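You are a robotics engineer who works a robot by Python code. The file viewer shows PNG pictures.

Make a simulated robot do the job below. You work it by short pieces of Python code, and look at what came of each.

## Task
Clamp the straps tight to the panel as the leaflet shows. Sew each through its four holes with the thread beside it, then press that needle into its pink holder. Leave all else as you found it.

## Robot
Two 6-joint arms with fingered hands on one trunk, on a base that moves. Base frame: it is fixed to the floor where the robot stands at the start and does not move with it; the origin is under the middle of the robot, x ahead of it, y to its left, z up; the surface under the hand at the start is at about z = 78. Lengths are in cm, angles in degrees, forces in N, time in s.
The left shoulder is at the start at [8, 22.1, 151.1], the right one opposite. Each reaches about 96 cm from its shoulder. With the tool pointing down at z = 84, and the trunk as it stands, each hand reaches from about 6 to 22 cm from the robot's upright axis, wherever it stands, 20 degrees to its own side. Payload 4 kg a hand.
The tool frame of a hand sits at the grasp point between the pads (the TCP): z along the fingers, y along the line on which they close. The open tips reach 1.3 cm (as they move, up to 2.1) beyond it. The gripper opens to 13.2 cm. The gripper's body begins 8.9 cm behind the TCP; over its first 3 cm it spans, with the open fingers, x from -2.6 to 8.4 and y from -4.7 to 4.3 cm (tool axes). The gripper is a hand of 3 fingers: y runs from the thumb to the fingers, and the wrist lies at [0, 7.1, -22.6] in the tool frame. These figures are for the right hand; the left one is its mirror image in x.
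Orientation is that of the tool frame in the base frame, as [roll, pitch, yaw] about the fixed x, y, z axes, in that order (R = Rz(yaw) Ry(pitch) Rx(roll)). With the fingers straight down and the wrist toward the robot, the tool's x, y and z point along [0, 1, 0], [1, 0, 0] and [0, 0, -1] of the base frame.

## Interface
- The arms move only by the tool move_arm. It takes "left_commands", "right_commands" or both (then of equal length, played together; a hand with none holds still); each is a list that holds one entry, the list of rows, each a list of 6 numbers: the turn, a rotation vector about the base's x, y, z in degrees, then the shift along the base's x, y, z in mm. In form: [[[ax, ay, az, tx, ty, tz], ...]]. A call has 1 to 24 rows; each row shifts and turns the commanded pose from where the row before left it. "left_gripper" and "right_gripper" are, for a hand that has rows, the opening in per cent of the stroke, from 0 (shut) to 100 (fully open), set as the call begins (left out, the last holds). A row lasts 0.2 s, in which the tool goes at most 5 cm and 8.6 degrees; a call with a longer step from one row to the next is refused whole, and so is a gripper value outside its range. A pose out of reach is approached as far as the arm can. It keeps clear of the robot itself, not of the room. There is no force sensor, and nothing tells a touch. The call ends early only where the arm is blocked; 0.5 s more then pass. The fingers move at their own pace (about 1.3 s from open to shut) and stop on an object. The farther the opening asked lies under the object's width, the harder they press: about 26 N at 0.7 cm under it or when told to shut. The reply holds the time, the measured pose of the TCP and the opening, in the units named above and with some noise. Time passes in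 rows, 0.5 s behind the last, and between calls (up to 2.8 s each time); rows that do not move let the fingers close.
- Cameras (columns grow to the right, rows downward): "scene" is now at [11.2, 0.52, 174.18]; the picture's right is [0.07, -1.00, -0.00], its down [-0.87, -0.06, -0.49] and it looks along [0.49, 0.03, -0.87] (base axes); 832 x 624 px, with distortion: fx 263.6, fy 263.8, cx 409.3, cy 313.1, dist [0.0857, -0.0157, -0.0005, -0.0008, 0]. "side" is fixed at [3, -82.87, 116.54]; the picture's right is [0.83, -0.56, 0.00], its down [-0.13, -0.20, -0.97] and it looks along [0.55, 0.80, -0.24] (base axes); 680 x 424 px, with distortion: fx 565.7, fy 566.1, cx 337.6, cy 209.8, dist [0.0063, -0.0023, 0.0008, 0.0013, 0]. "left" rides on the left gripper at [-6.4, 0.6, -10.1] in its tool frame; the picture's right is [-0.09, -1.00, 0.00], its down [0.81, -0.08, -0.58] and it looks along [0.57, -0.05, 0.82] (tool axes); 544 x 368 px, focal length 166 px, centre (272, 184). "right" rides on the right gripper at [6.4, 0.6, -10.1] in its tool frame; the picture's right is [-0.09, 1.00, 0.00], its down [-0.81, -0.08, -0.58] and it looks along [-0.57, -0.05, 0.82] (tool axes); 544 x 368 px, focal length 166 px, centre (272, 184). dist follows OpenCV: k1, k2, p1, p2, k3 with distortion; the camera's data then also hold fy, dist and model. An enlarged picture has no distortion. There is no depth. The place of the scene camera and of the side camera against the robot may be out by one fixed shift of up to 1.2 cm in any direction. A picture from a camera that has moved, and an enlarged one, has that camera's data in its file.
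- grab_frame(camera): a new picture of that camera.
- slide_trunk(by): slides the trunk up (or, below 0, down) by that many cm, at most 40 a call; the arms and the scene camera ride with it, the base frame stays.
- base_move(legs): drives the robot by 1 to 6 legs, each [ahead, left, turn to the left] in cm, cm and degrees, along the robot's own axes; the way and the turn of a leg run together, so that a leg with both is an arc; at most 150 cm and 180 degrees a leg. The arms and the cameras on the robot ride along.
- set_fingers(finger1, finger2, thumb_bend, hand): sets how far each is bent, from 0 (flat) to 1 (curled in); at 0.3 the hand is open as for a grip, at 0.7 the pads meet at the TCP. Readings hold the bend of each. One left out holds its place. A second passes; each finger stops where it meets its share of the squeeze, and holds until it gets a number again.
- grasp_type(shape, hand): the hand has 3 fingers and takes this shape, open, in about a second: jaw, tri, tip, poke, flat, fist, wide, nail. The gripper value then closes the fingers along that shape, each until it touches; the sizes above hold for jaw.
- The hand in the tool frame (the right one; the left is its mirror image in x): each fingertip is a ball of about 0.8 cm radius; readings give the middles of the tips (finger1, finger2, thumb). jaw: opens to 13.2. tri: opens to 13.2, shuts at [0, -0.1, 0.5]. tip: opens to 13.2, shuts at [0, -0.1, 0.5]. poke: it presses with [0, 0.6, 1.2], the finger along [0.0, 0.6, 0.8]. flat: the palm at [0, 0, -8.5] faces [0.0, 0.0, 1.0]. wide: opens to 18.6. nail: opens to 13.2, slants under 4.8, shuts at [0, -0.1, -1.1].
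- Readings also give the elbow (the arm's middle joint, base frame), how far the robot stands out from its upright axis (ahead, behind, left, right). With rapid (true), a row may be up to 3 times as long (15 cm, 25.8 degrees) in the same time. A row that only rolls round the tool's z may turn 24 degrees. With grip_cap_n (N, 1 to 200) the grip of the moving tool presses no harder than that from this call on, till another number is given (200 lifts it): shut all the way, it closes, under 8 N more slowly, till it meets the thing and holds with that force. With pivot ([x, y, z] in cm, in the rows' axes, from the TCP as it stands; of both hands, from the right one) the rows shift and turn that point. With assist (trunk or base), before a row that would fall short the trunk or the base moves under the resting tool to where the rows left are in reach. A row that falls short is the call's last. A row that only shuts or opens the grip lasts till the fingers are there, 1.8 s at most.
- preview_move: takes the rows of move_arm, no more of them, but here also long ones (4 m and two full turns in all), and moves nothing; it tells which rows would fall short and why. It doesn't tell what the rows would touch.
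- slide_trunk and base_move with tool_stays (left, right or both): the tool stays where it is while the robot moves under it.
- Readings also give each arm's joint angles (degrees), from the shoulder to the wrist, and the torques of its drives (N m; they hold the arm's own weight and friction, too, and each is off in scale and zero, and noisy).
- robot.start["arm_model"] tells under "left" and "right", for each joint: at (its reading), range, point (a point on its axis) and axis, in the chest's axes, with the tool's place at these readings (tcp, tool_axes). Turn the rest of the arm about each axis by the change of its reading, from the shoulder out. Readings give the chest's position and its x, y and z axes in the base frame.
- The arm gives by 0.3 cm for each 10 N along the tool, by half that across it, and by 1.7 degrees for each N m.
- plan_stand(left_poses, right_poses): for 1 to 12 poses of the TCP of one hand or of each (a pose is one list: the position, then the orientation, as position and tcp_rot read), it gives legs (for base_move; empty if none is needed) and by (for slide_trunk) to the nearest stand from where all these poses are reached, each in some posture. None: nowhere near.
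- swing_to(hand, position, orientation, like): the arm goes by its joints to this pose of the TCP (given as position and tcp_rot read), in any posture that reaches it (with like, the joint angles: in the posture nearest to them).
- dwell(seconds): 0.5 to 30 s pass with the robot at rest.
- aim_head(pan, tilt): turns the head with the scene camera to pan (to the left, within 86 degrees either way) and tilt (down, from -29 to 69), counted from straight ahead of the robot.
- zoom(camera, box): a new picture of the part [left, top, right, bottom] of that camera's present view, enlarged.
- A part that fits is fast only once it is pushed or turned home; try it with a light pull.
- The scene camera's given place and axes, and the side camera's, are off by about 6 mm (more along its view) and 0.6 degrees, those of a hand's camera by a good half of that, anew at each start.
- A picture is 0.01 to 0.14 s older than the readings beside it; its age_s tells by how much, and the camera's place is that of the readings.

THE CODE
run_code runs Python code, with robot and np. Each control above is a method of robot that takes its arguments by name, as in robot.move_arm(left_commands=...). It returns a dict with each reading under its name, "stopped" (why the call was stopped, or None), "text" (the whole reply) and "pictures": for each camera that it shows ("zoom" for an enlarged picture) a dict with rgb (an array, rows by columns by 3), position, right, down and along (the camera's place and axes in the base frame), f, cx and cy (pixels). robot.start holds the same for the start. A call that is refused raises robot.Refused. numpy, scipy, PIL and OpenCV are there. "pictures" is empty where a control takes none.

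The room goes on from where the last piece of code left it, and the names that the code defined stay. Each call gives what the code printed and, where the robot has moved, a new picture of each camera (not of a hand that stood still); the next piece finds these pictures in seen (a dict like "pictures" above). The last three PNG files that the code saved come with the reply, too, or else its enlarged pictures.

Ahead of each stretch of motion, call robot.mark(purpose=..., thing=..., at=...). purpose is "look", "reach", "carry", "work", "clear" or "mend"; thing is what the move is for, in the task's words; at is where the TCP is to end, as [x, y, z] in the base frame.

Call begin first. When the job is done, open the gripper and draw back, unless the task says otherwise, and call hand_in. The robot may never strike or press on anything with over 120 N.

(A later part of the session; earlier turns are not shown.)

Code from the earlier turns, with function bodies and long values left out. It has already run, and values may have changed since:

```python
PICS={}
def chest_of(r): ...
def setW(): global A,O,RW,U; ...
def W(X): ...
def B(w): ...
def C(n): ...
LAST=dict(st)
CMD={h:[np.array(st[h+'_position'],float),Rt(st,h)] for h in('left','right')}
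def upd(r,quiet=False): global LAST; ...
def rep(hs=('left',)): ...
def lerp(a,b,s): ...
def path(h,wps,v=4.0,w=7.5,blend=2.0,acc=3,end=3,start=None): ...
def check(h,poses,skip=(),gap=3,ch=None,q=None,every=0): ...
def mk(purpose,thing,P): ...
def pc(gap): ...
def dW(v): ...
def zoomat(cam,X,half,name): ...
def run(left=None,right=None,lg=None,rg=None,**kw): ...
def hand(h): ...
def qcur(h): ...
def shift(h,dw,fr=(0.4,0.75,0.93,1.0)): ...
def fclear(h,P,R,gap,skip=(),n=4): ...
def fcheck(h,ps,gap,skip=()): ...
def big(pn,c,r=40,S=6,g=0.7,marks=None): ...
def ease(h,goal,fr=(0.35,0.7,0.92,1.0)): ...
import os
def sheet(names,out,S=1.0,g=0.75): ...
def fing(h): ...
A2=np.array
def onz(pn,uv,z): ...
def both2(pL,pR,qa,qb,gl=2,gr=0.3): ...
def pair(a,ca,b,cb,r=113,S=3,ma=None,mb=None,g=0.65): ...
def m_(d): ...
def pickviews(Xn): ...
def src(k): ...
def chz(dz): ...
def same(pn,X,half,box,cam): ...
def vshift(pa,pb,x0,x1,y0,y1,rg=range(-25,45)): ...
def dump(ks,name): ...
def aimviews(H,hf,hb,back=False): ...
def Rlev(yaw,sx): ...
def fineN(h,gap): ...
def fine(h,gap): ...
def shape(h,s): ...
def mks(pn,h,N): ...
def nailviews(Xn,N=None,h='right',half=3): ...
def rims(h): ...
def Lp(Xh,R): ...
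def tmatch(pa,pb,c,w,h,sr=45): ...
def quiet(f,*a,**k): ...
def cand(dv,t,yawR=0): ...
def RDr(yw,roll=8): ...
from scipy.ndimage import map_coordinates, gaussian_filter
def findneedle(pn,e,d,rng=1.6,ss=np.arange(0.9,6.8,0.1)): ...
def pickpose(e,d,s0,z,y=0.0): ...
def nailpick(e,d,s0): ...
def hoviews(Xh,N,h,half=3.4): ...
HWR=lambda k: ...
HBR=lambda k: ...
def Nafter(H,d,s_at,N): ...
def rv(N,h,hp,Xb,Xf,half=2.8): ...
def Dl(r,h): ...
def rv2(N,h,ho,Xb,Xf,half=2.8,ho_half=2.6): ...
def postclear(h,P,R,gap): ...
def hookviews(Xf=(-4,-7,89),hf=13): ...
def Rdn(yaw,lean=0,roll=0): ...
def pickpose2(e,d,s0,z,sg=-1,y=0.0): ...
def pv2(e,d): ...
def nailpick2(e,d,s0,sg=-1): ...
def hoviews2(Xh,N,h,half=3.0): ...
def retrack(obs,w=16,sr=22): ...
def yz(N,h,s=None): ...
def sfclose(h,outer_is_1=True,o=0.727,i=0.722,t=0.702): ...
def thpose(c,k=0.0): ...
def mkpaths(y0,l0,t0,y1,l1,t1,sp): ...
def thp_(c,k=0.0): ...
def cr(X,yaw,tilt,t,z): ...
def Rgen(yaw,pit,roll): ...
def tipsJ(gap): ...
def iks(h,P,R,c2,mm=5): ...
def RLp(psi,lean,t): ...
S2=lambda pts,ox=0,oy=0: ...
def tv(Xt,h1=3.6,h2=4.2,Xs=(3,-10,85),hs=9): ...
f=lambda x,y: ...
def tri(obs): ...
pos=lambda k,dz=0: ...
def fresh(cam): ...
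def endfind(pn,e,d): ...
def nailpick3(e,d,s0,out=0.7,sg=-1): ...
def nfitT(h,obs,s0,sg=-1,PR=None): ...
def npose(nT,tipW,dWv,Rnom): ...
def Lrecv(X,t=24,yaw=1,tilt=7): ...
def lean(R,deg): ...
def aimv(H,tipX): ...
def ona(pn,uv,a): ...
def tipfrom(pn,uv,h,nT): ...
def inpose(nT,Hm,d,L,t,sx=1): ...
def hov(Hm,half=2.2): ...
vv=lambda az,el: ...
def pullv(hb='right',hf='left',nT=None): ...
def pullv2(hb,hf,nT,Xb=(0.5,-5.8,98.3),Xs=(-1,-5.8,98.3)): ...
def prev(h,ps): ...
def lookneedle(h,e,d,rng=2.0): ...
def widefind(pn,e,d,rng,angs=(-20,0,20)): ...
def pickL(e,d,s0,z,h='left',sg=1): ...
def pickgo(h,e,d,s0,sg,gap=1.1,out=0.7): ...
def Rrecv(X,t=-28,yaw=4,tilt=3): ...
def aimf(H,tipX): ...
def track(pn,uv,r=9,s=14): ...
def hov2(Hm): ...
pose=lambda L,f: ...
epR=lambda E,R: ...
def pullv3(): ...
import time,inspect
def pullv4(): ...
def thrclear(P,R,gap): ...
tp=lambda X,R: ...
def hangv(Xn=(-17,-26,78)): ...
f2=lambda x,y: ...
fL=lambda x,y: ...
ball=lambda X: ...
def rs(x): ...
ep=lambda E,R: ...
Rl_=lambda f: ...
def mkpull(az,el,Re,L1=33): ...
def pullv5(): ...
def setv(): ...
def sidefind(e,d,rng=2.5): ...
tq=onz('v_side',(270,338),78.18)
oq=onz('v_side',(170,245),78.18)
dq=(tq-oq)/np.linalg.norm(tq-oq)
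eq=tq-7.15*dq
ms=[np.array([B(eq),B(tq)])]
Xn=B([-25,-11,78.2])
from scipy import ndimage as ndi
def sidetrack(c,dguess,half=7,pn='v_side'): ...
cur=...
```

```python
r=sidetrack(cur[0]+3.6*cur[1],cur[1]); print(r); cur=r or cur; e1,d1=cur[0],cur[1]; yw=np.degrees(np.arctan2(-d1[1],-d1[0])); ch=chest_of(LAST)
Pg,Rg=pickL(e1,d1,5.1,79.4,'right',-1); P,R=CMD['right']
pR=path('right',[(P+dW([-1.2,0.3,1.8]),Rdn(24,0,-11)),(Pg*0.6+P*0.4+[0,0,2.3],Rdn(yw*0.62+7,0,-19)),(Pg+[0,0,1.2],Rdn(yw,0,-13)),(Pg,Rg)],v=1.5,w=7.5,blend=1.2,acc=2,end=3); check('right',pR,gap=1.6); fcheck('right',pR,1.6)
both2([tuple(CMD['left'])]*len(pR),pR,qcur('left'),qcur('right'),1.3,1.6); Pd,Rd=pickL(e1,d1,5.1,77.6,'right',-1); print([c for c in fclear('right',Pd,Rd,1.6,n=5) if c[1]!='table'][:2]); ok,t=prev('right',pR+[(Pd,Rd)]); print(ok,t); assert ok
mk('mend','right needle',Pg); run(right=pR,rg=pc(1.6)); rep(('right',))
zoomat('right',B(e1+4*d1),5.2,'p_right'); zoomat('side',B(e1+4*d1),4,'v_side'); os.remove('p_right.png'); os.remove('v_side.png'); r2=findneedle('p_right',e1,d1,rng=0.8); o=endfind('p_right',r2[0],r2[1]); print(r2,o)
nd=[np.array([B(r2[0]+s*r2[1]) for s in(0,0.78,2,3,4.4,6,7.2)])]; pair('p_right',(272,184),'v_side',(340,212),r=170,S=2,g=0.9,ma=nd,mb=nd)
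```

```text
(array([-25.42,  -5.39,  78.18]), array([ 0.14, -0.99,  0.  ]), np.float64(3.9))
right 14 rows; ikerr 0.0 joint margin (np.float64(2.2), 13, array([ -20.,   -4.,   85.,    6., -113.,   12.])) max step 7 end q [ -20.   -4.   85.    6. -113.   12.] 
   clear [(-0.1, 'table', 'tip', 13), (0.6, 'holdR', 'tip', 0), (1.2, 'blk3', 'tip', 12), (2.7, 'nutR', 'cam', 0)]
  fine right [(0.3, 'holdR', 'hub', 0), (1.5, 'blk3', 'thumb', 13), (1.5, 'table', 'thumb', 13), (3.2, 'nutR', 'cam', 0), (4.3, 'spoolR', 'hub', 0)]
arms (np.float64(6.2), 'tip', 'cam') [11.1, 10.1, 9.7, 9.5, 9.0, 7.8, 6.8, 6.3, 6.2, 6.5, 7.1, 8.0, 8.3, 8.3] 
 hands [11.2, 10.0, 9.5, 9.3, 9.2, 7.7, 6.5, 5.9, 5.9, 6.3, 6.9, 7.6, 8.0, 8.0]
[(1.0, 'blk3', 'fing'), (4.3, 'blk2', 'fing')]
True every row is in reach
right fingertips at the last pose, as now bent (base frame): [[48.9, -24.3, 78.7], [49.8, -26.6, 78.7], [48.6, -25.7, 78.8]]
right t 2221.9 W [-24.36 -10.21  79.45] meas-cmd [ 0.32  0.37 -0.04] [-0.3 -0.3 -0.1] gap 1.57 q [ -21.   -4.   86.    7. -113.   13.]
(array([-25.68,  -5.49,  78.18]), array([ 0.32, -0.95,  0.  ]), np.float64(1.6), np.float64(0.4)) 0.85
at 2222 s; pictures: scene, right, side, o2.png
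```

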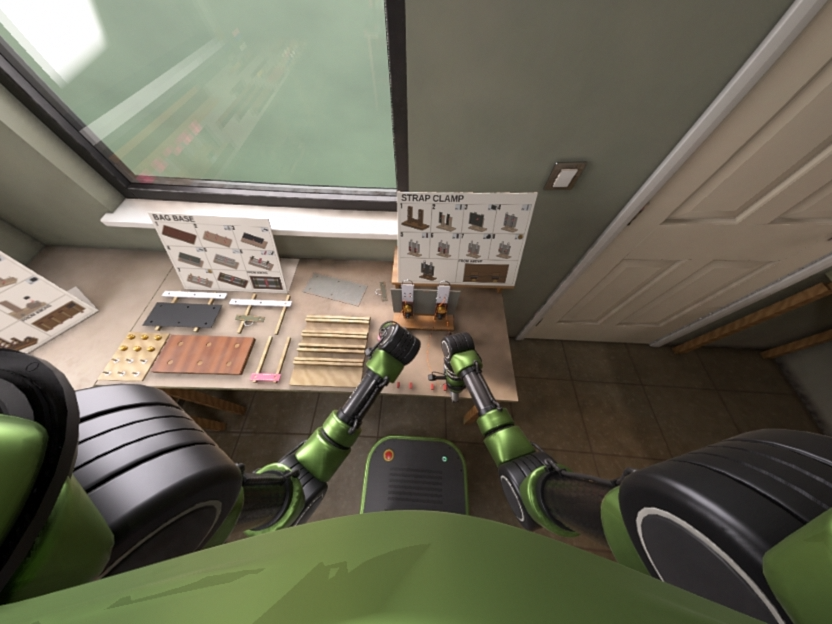

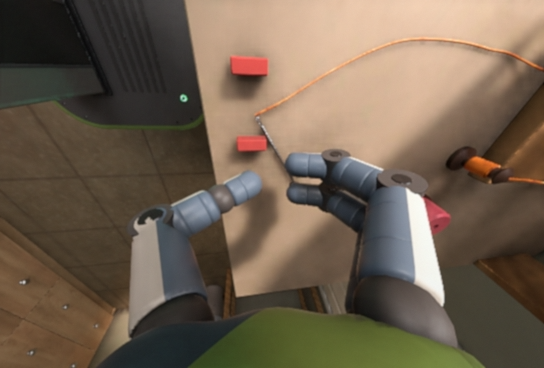

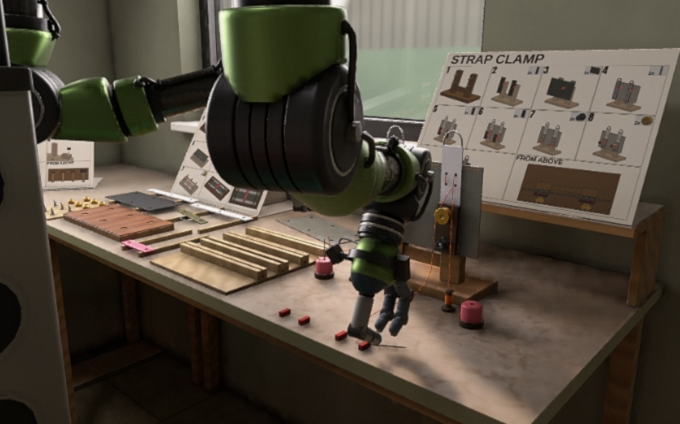

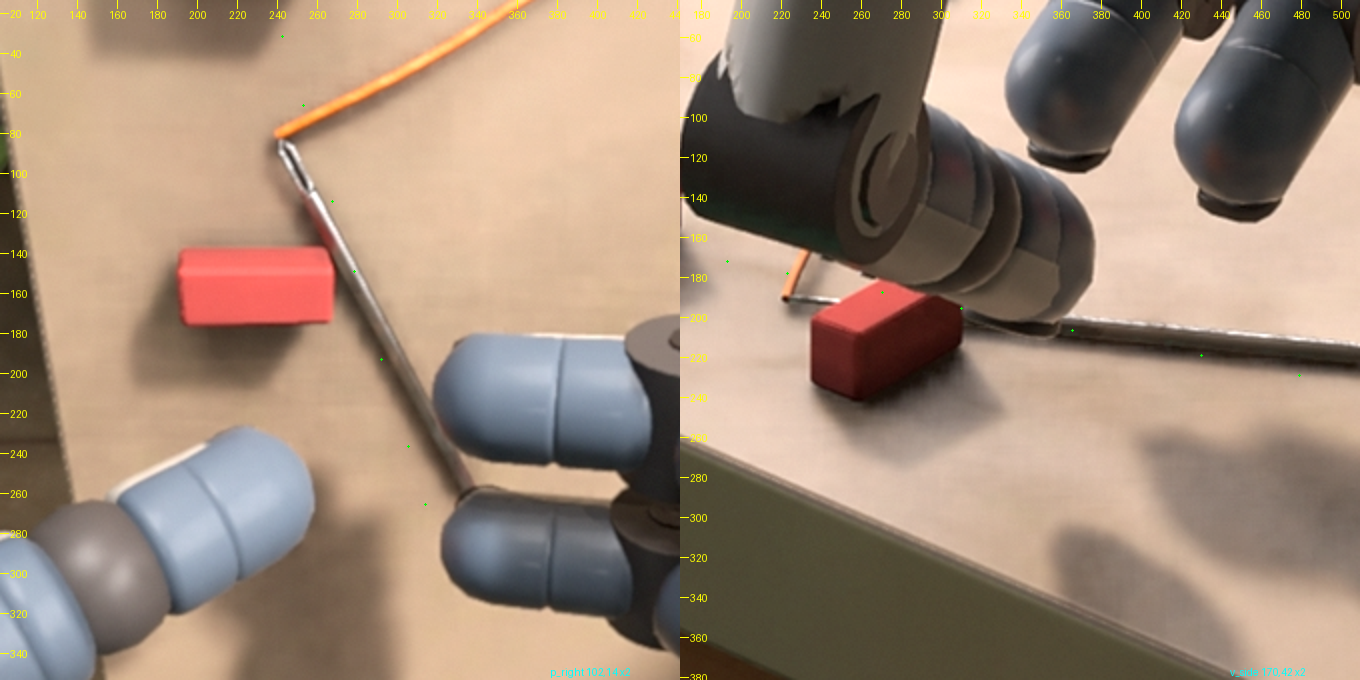

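```python
def handtrack(e,d,h='right',pn='p_h',da=55):
    fresh(h); zoomat(h,B(e+3*d),6.2,pn); os.remove(pn+'.png'); c=C(pn); a=np.asarray(PICS[pn]['rgb']).astype(float)+3
    org=((a[...,0]-a[...,2])/a[...,0]>0.52)&(a[...,1]/a[...,0]>0.44)&(a[...,0]>90); lab,n=ndi.label(ndi.binary_dilation(org,iterations=2)); cand=[]
    for i in range(1,n+1):
        ys,xs=np.nonzero((lab==i)&org)
        if len(ys)<80 or len(ys)/max(np.ptp(xs),np.ptp(ys),1)>14: continue
        p=np.c_[xs,ys].astype(float); k=np.argmax(np.linalg.norm(p-p.mean(0),axis=1)); k2=np.argmax(np.linalg.norm(p-p[k],axis=1))
        for kk in(k,k2): X=onz(pn,p[np.linalg.norm(p-p[kk],axis=1)<4].mean(0),78.18); cand.append((np.linalg.norm(X-e),X))
    dist,E_=min(cand,key=lambda x:x[0]); g=gaussian_filter(np.log(a.mean(2)),0.8); fin=ndi.binary_dilation(a[...,2]>a[...,0]*0.98,iterations=0 or 1)&ndi.binary_opening(a[...,2]>a[...,0]*0.98,iterations=7); fin=ndi.binary_dilation(fin,iterations=8)
    a0=np.degrees(np.arctan2(d[1],d[0])); ss=np.arange(0.8,7,0.1); out=[]
    def smp(I,X): v=X-c['position']; z=v@c['along']; return map_coordinates(I,[c['cy']+c['f']*(v@c['down'])/z,c['cx']+c['f']*(v@c['right'])/z],order=1,mode='nearest')
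    Eb=B(E_)
    for an in np.arange(a0-da,a0+da,1.0):
        dd=dW([np.cos(np.radians(an)),np.sin(np.radians(an)),0]); nn=np.cross([0,0,1.],dd); X=Eb+ss[:,None]*dd; l,r_=smp(g,X+0.33*nn),smp(g,X-0.33*nn); m_=np.array([smp(g,X+k*nn) for k in(-0.09,0,0.09)])
        k=np.minimum(np.minimum(np.abs(m_-l),np.abs(m_-r_)).mean(0),0.3); ok=smp(fin.astype(float),X)<0.5; out.append(((k*ok).sum()/max(ok.sum(),25),an))
    sc,an=max(out); s2=max(o[0] for o in out if abs(o[1]-an)>10); return E_,A2([np.cos(np.radians(an)),np.sin(np.radians(an)),0]),an,round(sc/s2,1),round(dist,1)
ep_,op_=onz('p_right',(241,82),78.18),onz('p_right',(335,258),78.18); dq=(op_-ep_)/np.linalg.norm(op_-ep_); an0=np.degrees(np.arctan2(dq[1],dq[0])); print(ep_,an0)
def showh(e,d,name='o2.png'): big('p_h',(272,184),r=180,S=2,g=0.9,marks=[np.array([B(e+s*d) for s in(0,0.78,2,3,4.4,6,7.2)])]).save(name)
e1,d1,an1,sc,dist=handtrack(ep_,dq); print(e1,an1,sc,dist); showh(e1,d1,'o1.png'); assert sc>1.5 and dist<3 and e1[0]>-28
dd=lambda an:A2([np.cos(np.radians(an)),np.sin(np.radians(an)),0]); anp=an1+np.clip((an1-an0)*0.5,-8,8)
Pg,Rg=pickL(e1,dd(anp),5.0,79.5,'right',-1); mk('mend','right needle',Pg); run(right=path('right',[(Pg,Rg)],v=1.6,w=8,acc=2,end=2),rg=pc(2.4))
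e2,d2_,an2,sc,dist=handtrack(e1,dd(anp),da=35); print(e2,an2,sc,dist); showh(e2,d2_); assert sc>1.5 and dist<2
anp=an2+np.clip((an2-an1)*0.5,-5,5); Pg,Rg=pickL(e2,dd(anp),5.0,77.6,'right',-1); cl=[c for c in fclear('right',Pg,Rg,2.4,n=6) if c[1]!='table']; print(cl[:2]); assert cl[0][0]>0.2
run(right=ease('right',(Pg,Rg),(0.45,0.85,1.0))); zoomat('right',B(e2+4*d2_),4.8,'a_h'); run(right=shift('right',[0,0,-0.15],(0.5,1,1,1,1,1)),rg=0,grip_cap_n=6); run(right=[tuple(CMD['right'])],rg=0,grip_cap_n=6); fing('right'); rep(('right',))
zoomat('right',B(e2+4*d2_),4.8,'b_h'); zoomat('side',B(e2+4*d2_),3.5,'b_side'); nm=['a_h','b_h','b_side']; [os.remove(n+'.png') for n in nm]; sheet(nm,'o3.png')
```

```text
[-25.73  -6.6   78.18] -60.623074795236924
[-25.76  -6.95  78.18] -53.62307479523693 3.3 0.4
[-25.77  -7.17  78.18] -46.12307479523693 4.1 0.2
[(2.5, 'blk3', 'fing'), (4.3, 'blk2', 'hub')]
right t 2232.5 [[1.23, 0.51, -1.14], [-1.14, 0.47, -1.1], [-0.01, -0.61, -1.43]] D 1.10
right t 2232.5 W [-21.91 -10.4   77.72] meas-cmd [0.24 0.33 0.2 ] [ 0.  -0.4 -0. ] gap 0.0 q [ -23.   -0.   78.  -14. -107.  -25.]
at 2233 s; pictures: scene, right, side, o1.png, o2.png, o3.png
```

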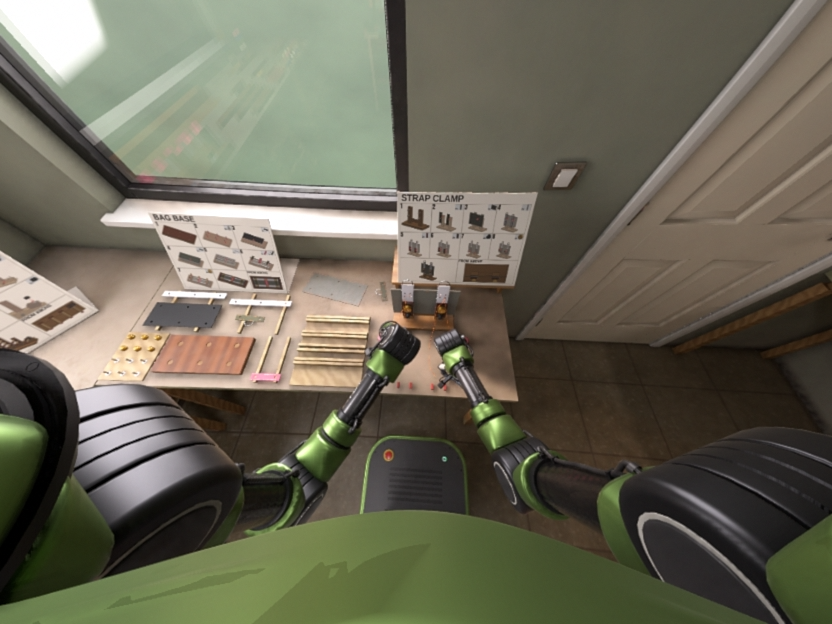

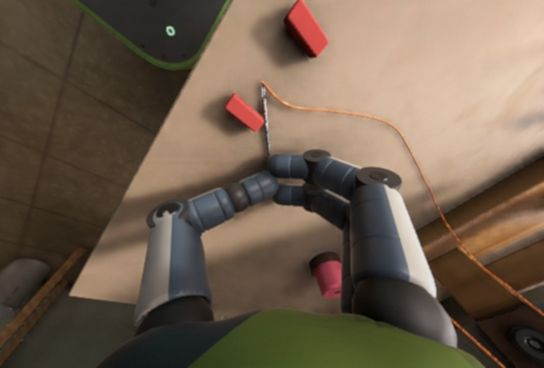

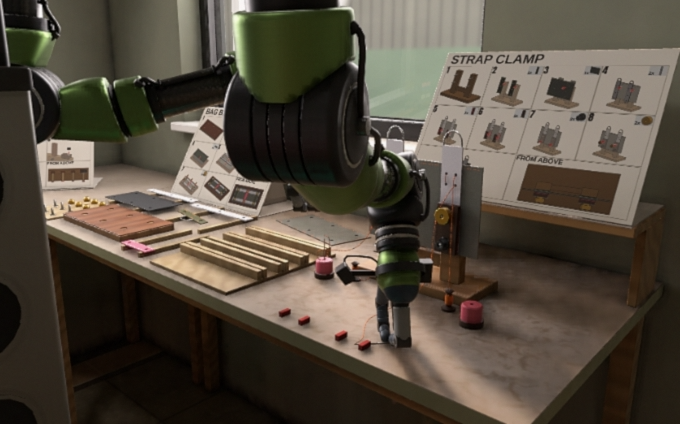

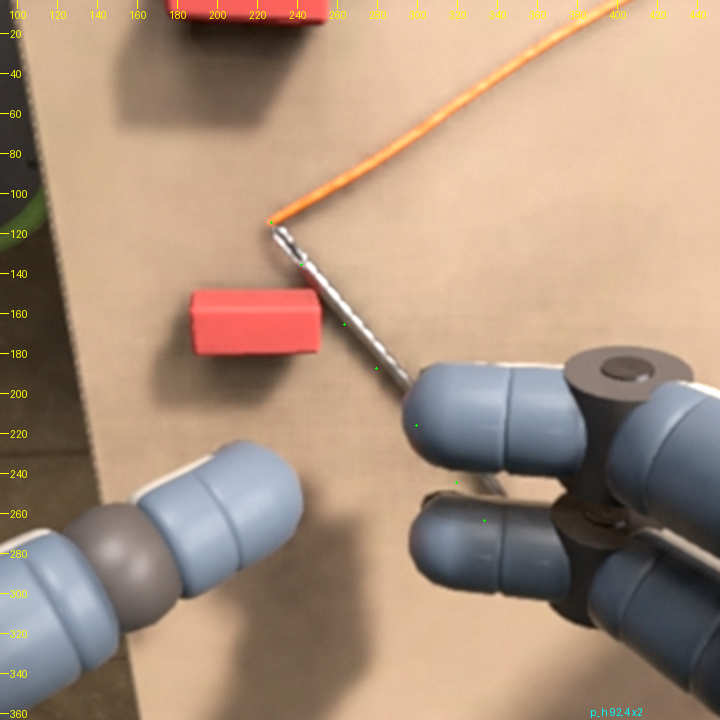

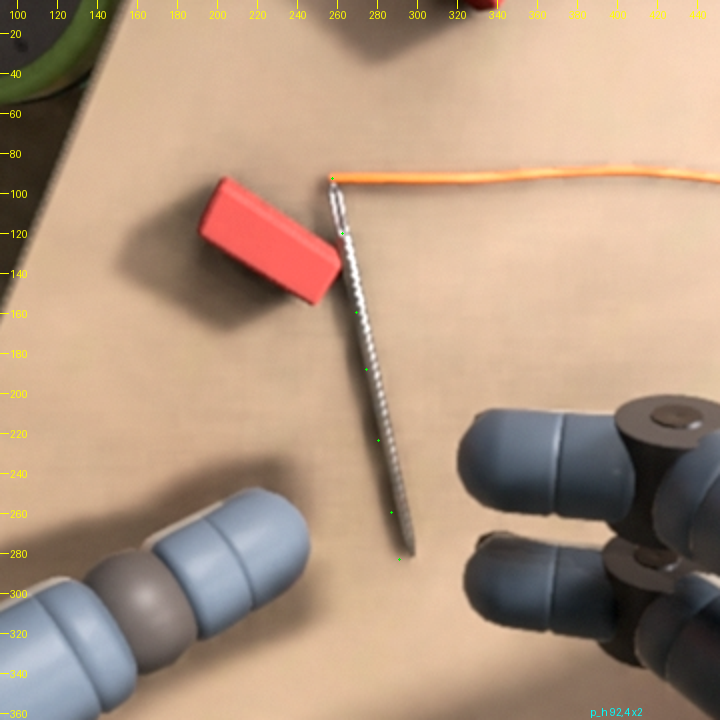

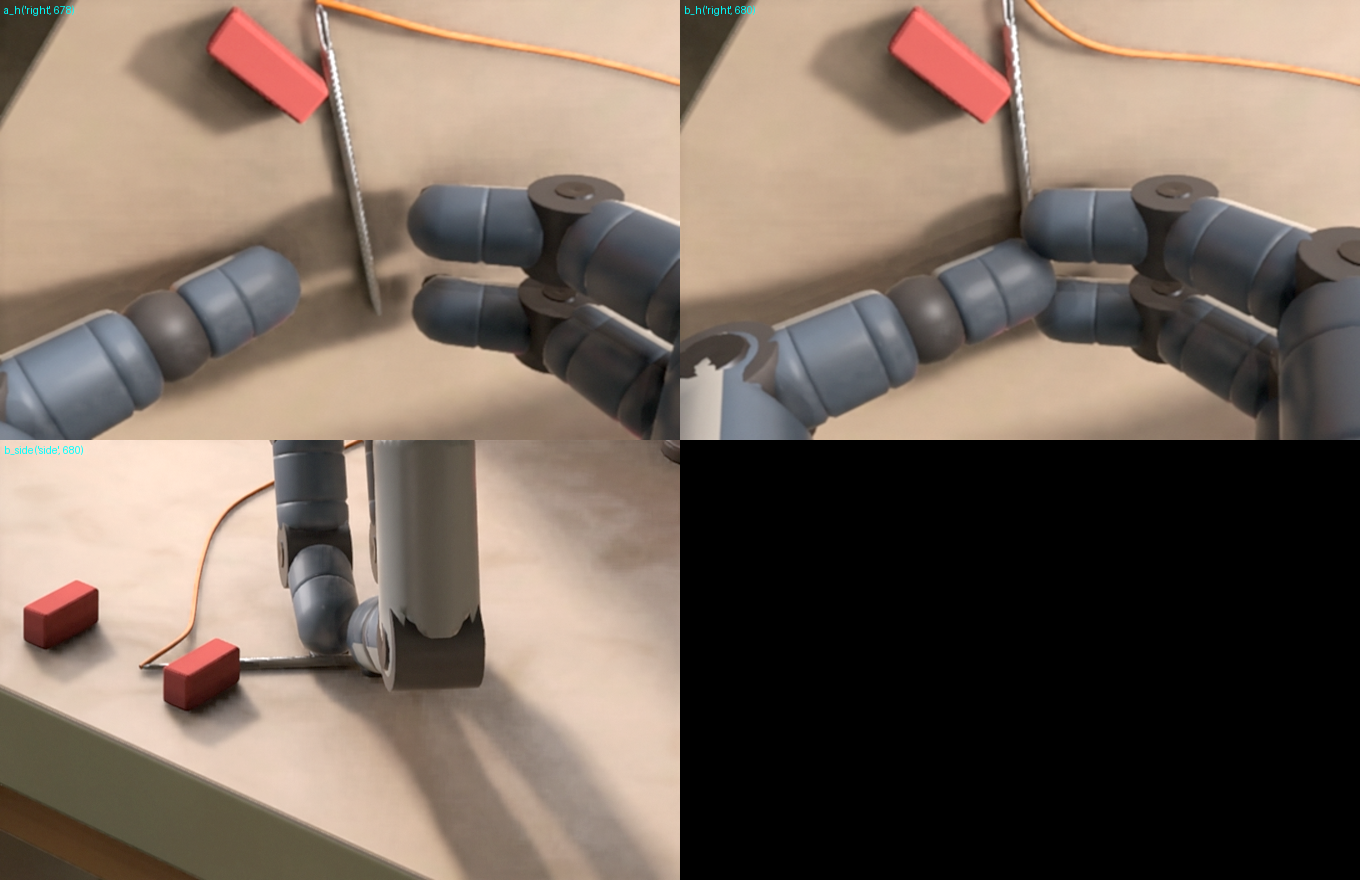

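```python
Ph,Rh_=hand('right'); e1,d1,an1,sc,dist=handtrack(W(Ph+Rh_@[5.8,-0.1,-0.4])*[1,1,0]+[0,0,78.18],-(RW.T@Rh_)[:,0]*[1,1,0],da=15); s0=(Rh_.T@(B(e1)-Ph))[0]; print('s0',s0,e1,an1,sc); assert 4.5<s0<6.6
P,R=CMD['right']; dc=(P-Ph)*[1,1,0]; R2=Rdn(126,0,-8); x2=(RW.T@R2)[:,0]; E2=A2([-22.3,-12.0,78.18]); P2=B(E2-s0*x2)+dc; P2[2]=P[2]+0.06
p1=path('right',[(P+dW(d1*0.5)+[0,0,0.55],R),(P2+dW(x2*0.8)+[0,0,0.55],R2),(P2,R2)],v=1.2,w=3,blend=0.5,acc=2,end=3); P3=P2+dW(x2)*(s0-2.0)
check('right',p1+[(P3,R2)],gap=0.8); fcheck('right',p1[2:-2],0); print([c for c in fclear('right',P3,R2,0.8,n=5) if c[1]!='table'][:2]); assert prev('right',p1+[(P3,R2)])[0]
mk('mend','right needle',P2); run(right=p1); fing('right'); rep(('right',)); zoomat('right',B(E2-3*x2),5.5,'a_h'); os.remove('a_h.png')
e2,d2_,an2,sc,dist=handtrack(E2,-x2,da=15); Ph,Rh_=hand('right'); eT=Rh_.T@(B(e2)-Ph); print('eye in tool',eT,an2,sc,dist); showh(e2,d2_,'o1.png'); assert dist<1.0 and abs(eT[1])<0.6
P3=P2+dW(x2)*(eT[0]-1.95)
mk('reach','right needle',P3); run(right=[(P2,R2)]*2+[(P2+(P3-P2)*f,R2) for f in(0.12,0.38,0.68,0.9,1.0)],rg=pc(0.75))
e3,d3_,an3,sc,dist=handtrack(e2,d2_,da=15); Ph,Rh_=hand('right'); eT=Rh_.T@(B(e3)-Ph); print('eye in tool',eT,an3,sc,dist); showh(e3,d3_,'o2.png'); assert dist<1.5 and abs(eT[1])<0.8
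dx=np.clip(eT[0]-1.95,-1,1) if abs(eT[0]-1.95)>0.25 else 0; P4=P3+dW(x2)*dx+[0,0,-0.08]
run(right=[(P3+(P4-P3)*0.6,R2),(P4,R2),(P4,R2),(P4,R2)],rg=0,grip_cap_n=6); fing('right'); rep(('right',))
ks=((0.05,0.08),(0.1,0.17),(0.2,0.3),(0.25,0.6),(0.3,1.1),(0.3,1.7)); run(right=[(P4+dW(x2*k)+[0,0,z],R2) for k,z in ks],rg=0,grip_cap_n=6); fing('right')
Xn=hand('right')[0]-dW(x2)*1.2; zoomat('side',Xn,3.2,'b_side'); zoomat('right',Xn,4.4,'b_h'); [os.remove(n+'.png') for n in('b_h','b_side')]; sheet(['b_h','b_side'],'o3.png')
```

```text
s0 5.738605448726758 [-26.28  -6.71  78.18] -45.3911071447374 2.3
right 9 rows; ikerr 0.0 joint margin (np.float64(7.1), 8, array([ -16.,    1.,   77.,  -11., -108.,  -21.])) max step 5 end q [ -16.    1.   77.  -11. -108.  -21.] 
   clear [(-0.9, 'table', 'tip', 6), (2.5, 'blk3', 'tip', 0), (3.5, 'holdR', 'finger', 7), (4.8, 'blk2', 'tip', 0)]
  fine right [(0.2, 'table', 'thumb', 0), (3.6, 'holdR', 'hub', 3), (4.0, 'blk3', 'fing', 0), (6.8, 'blk2', 'hub', 0), (7.6, 'spoolR', 'hub', 2)]
[(4.5, 'blk3', 'fing'), (5.0, 'holdR', 'hub')]
right t 2234.5 [[1.23, 0.51, -1.14], [-1.14, 0.47, -1.1], [-0.01, -0.61, -1.43]] D 1.10
right t 2234.5 W [-19.18 -16.5   77.52] meas-cmd [-0.    0.43 -0.06] [-0.2 -0.4  0. ] gap 0.0 q [ -12.    2.   76.  -14. -107.  -25.]
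eye in tool [ 5.79 -0.18 -0.65] -58.0 2.3 0.4
eye in tool [ 2.25 -0.14 -0.2 ] -52.0 2.7 0.2
right t 2239.5 [[1.22, 0.43, -1.21], [-1.21, 0.3, -1.15], [-0.09, -0.52, -1.29]] D 0.89
right t 2239.5 W [-21.19 -13.32  77.65] meas-cmd [0.42 0.27 0.15] [-0.2 -0.6  0. ] gap 0.0 q [ -17.   -0.   79.  -11. -108.  -19.]
right t 2241.1 [[1.19, 0.26, -1.24], [-1.17, 0.27, -1.08], [-0.09, -0.52, -1.29]] D 0.79
at 2242 s; pictures: scene, right, side, o1.png, o2.png, o3.png
```

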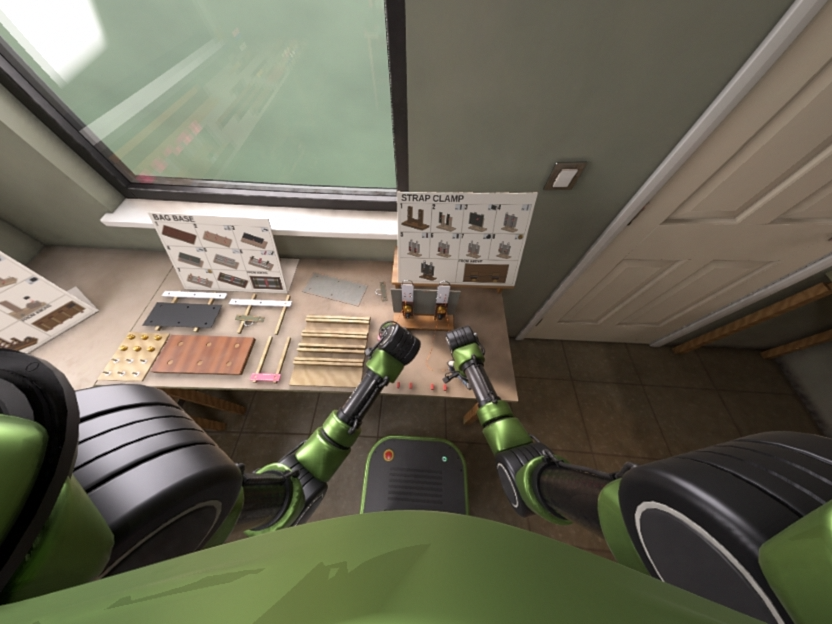

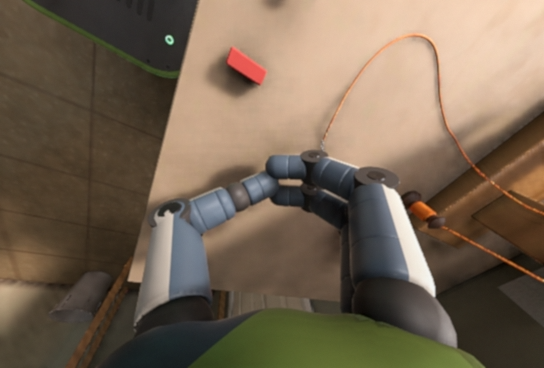

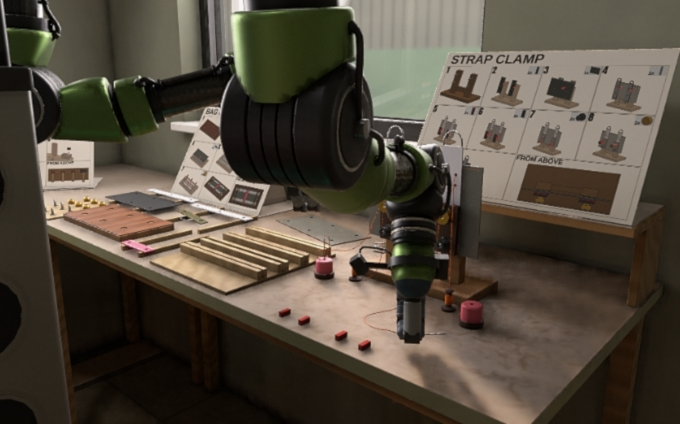

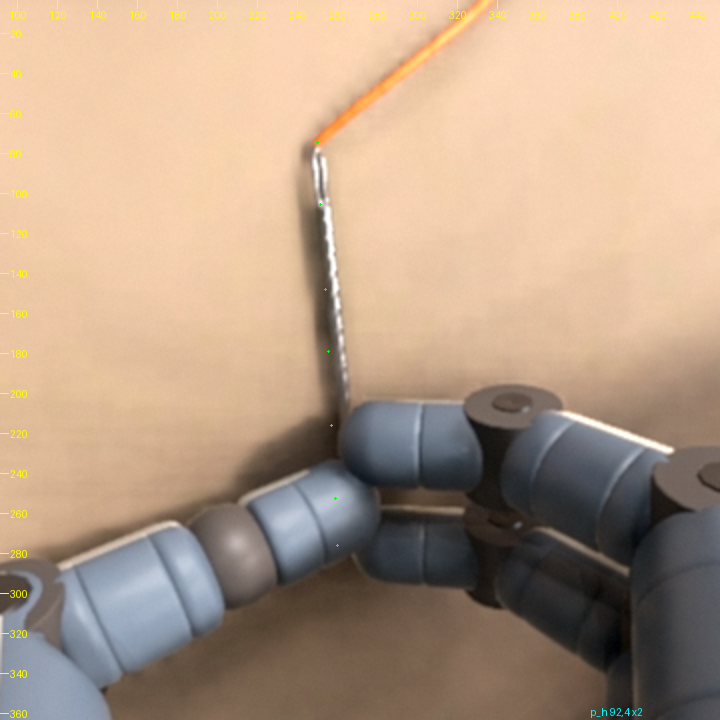

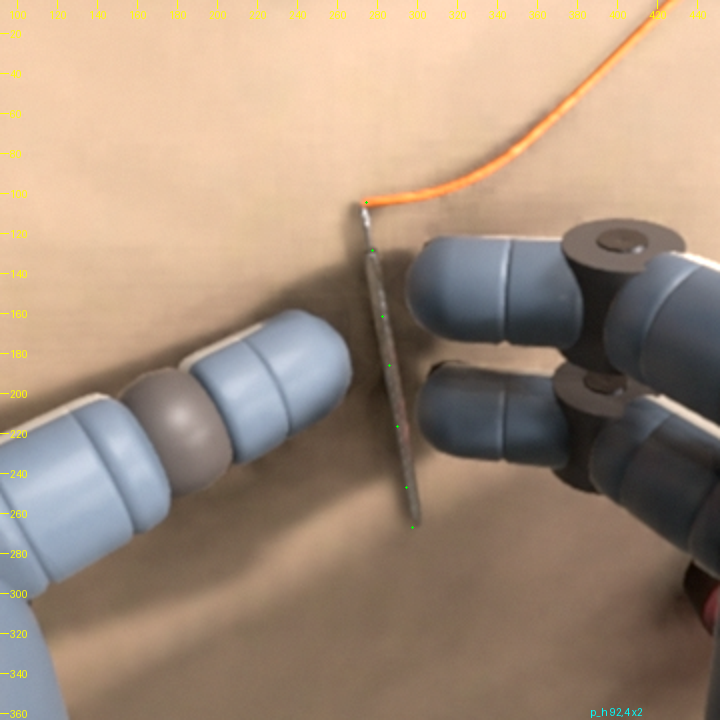

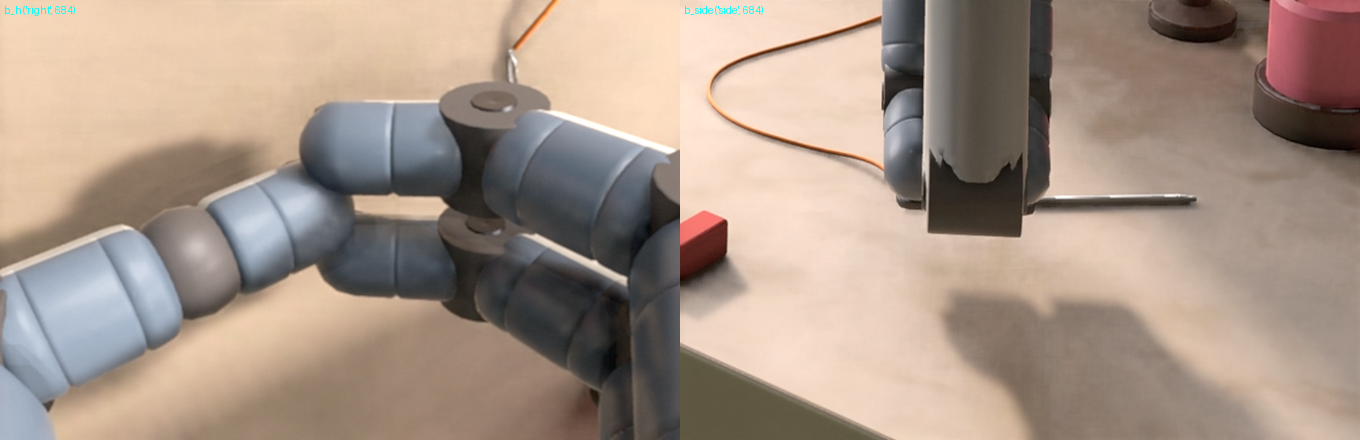

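```python
Xn=B([-13,-11,78.2])
for k in range(3):
    if k: upd(robot.dwell(seconds=1.5))
    fresh('side'); zoomat('side',Xn,7,'n%d'%k); os.remove('n%d.png'%k)
fresh('left'); zoomat('left',Xn,9,'n3'); os.remove('n3.png'); sheet(['n0','n1','n2','n3'],'o1.png',g=0.8); print(LAST['t'])
```

```text
2248.7
at 2249 s; pictures: scene, side, o1.png
```

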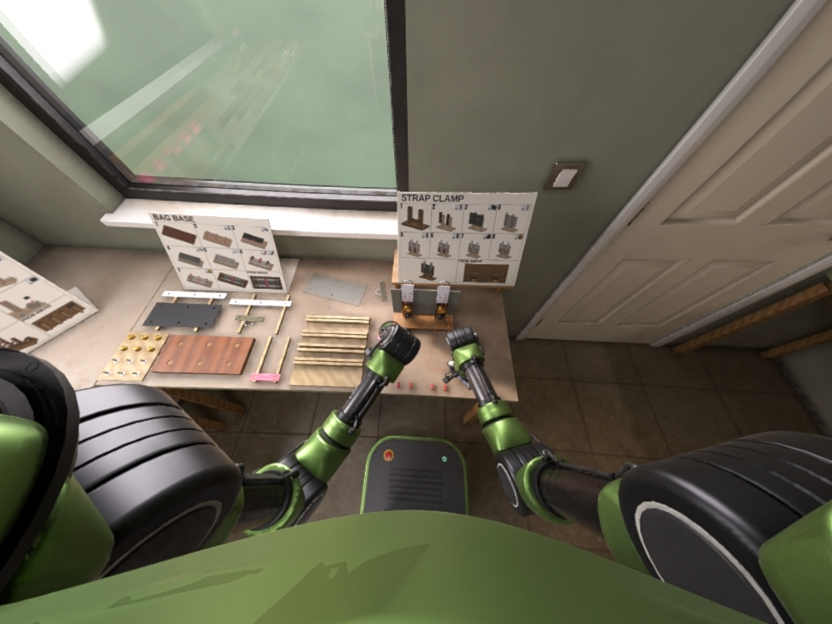

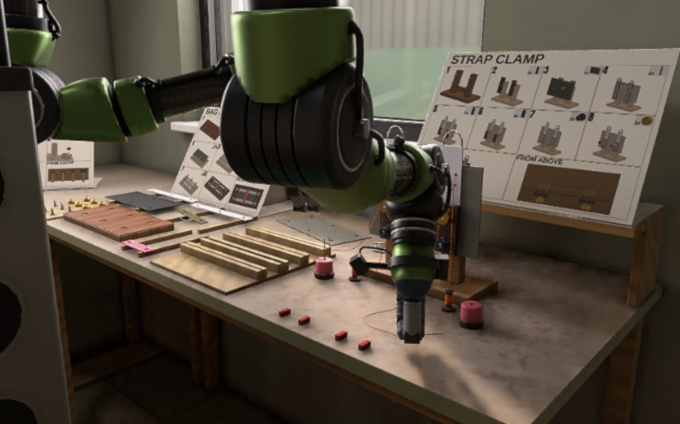

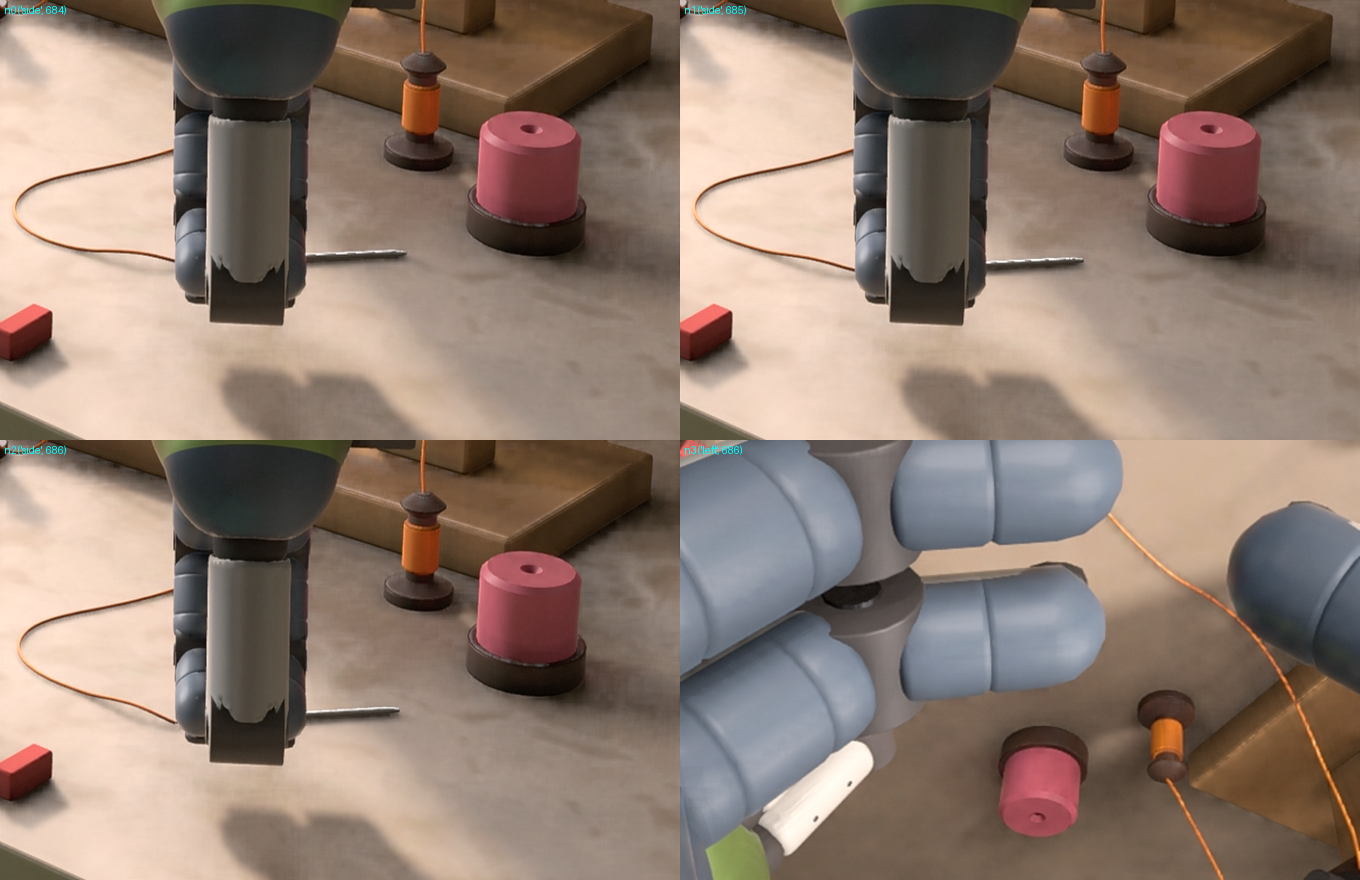

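```python
def catch(e,d,s0=1.95,gap=3.0):
    def hover(e,d):
        Pg,Rg=pickL(e,d,s0+1.2,80.0,'right',-1); cl=[c for c in fclear('right',Pg,Rg,gap,n=6) if c[1]!='table']; assert cl[0][0]>0.3,cl
        run(right=path('right',[(Pg,Rg)],v=1.6,w=8,acc=2,end=2),rg=pc(gap))
    hover(e,d); t1=time.time(); e1,d1,an1,sc,dist=handtrack(e,d,da=30); print(e1,an1,sc,dist); showh(e1,d1,'o1.png'); assert sc>1.5 and dist<3.5; T1=LAST['t']
    if dist>0.8: hover(e1,d1)
    else: run(right=[tuple(CMD['right'])]*2)
    e2,d2_,an2,sc,dist=handtrack(e1,d1,da=25); dt=LAST['t']-T1; vel=(e2-e1)/dt; print(e2,an2,sc,dist,'dt',dt,'vel',vel); showh(e2,d2_,'o2.png'); assert sc>1.5 and dist<2.2
    nv=A2([-d2_[1],d2_[0],0]); ep_=e2+nv*(vel@nv)*1.5+d2_*np.clip(vel@d2_,-0.25,0.25)*1.5
    Pg,Rg=pickL(ep_,d2_,s0,77.6,'right',-1); Pg[2]=77.48; cl=[c for c in fclear('right',Pg,Rg,gap,n=6) if c[1]!='table']; print(cl[:2]); assert cl[0][0]>0.2
    P,R=CMD['right']; run(right=[(P+(Pg-P)*A2([f,f,g]),lerp((P,R),(Pg,Rg),f)[1]) for f,g in((0.6,0.3),(0.95,0.75),(1,1))]); zoomat('right',B(ep_+2.6*d2_),4.8,'a_h'); rep(('right',))
    run(right=[(Pg,Rg)]*7,rg=0,grip_cap_n=6); fing('right'); rep(('right',))
    ks=((0.05,0.1),(0.1,0.22),(0.2,0.38),(0.25,0.7),(0.3,1.2),(0.3,1.8)); run(right=[(Pg+dW(-d2_*k)+[0,0,z],Rg) for k,z in ks],rg=0,grip_cap_n=6); fing('right')
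    Xn=hand('right')[0]+dW(d2_)*1.2; zoomat('side',Xn,3.2,'b_side'); zoomat('right',Xn,4.4,'b_h'); [os.remove(n+'.png') for n in('a_h','b_h','b_side')]; sheet(['a_h','b_h','b_side'],'o3.png')
tips=[onz('n%d'%k,p,78.18) for k,p in enumerate(((406,254*424/440),(404,261*424/440),(400,270*424/440)))]; eq=onz('n2',(175,283*424/440),78.18); dq=(tips[2]-eq)/np.linalg.norm(tips[2]-eq); print(tips,eq,dq)
nvq=A2([-dq[1],dq[0],0]); vq=(tips[2]-tips[1])/1.9; eq=tips[2]-7.2*dq+nvq*(vq@nvq)*5.5; print(eq,vq)
catch(eq,dq)
```

```text
[array([-13.61, -13.88,  78.18]), array([-14.07, -14.09,  78.18]), array([-14.68, -14.32,  78.18])] [-20.17  -9.61  78.18] [ 0.76 -0.65  0.  ]
[-21.23 -10.89  78.18] [-0.32 -0.12  0.  ]
[-21.38  -9.84  78.18] -42.67041024355014 3.4 1.1
[-21.51  -9.82  78.18] -41.67041024355014 3.0 0.1 dt 2.300000000000182 vel [-0.06  0.01  0.  ]
[(4.7, 'blk3', 'thumb'), (6.0, 'holdR', 'hub')]
right t 2258.1 W [-20.11 -11.08  77.95] meas-cmd [-0.11  0.17  0.47] [-0.4 -0.2  0.2] gap 3.06 q [ -21.    3.   75.  -15. -107.  -28.]
right t 2261.1 [[1.2, 0.4, -1.08], [-1.18, 0.31, -1.12], [-0.03, -0.63, -1.44]] D 0.98
right t 2261.1 W [-19.96 -10.91  77.59] meas-cmd [0.05 0.34 0.11] [-0.3 -0.4  0.1] gap 0.0 q [ -21.    3.   75.  -15. -106.  -28.]
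right t 2262.9 [[1.2, 0.4, -1.08], [-1.18, 0.31, -1.12], [-0.06, -0.55, -1.3]] D 0.91
at 2263 s; pictures: scene, right, side, o1.png, o2.png, o3.png
```

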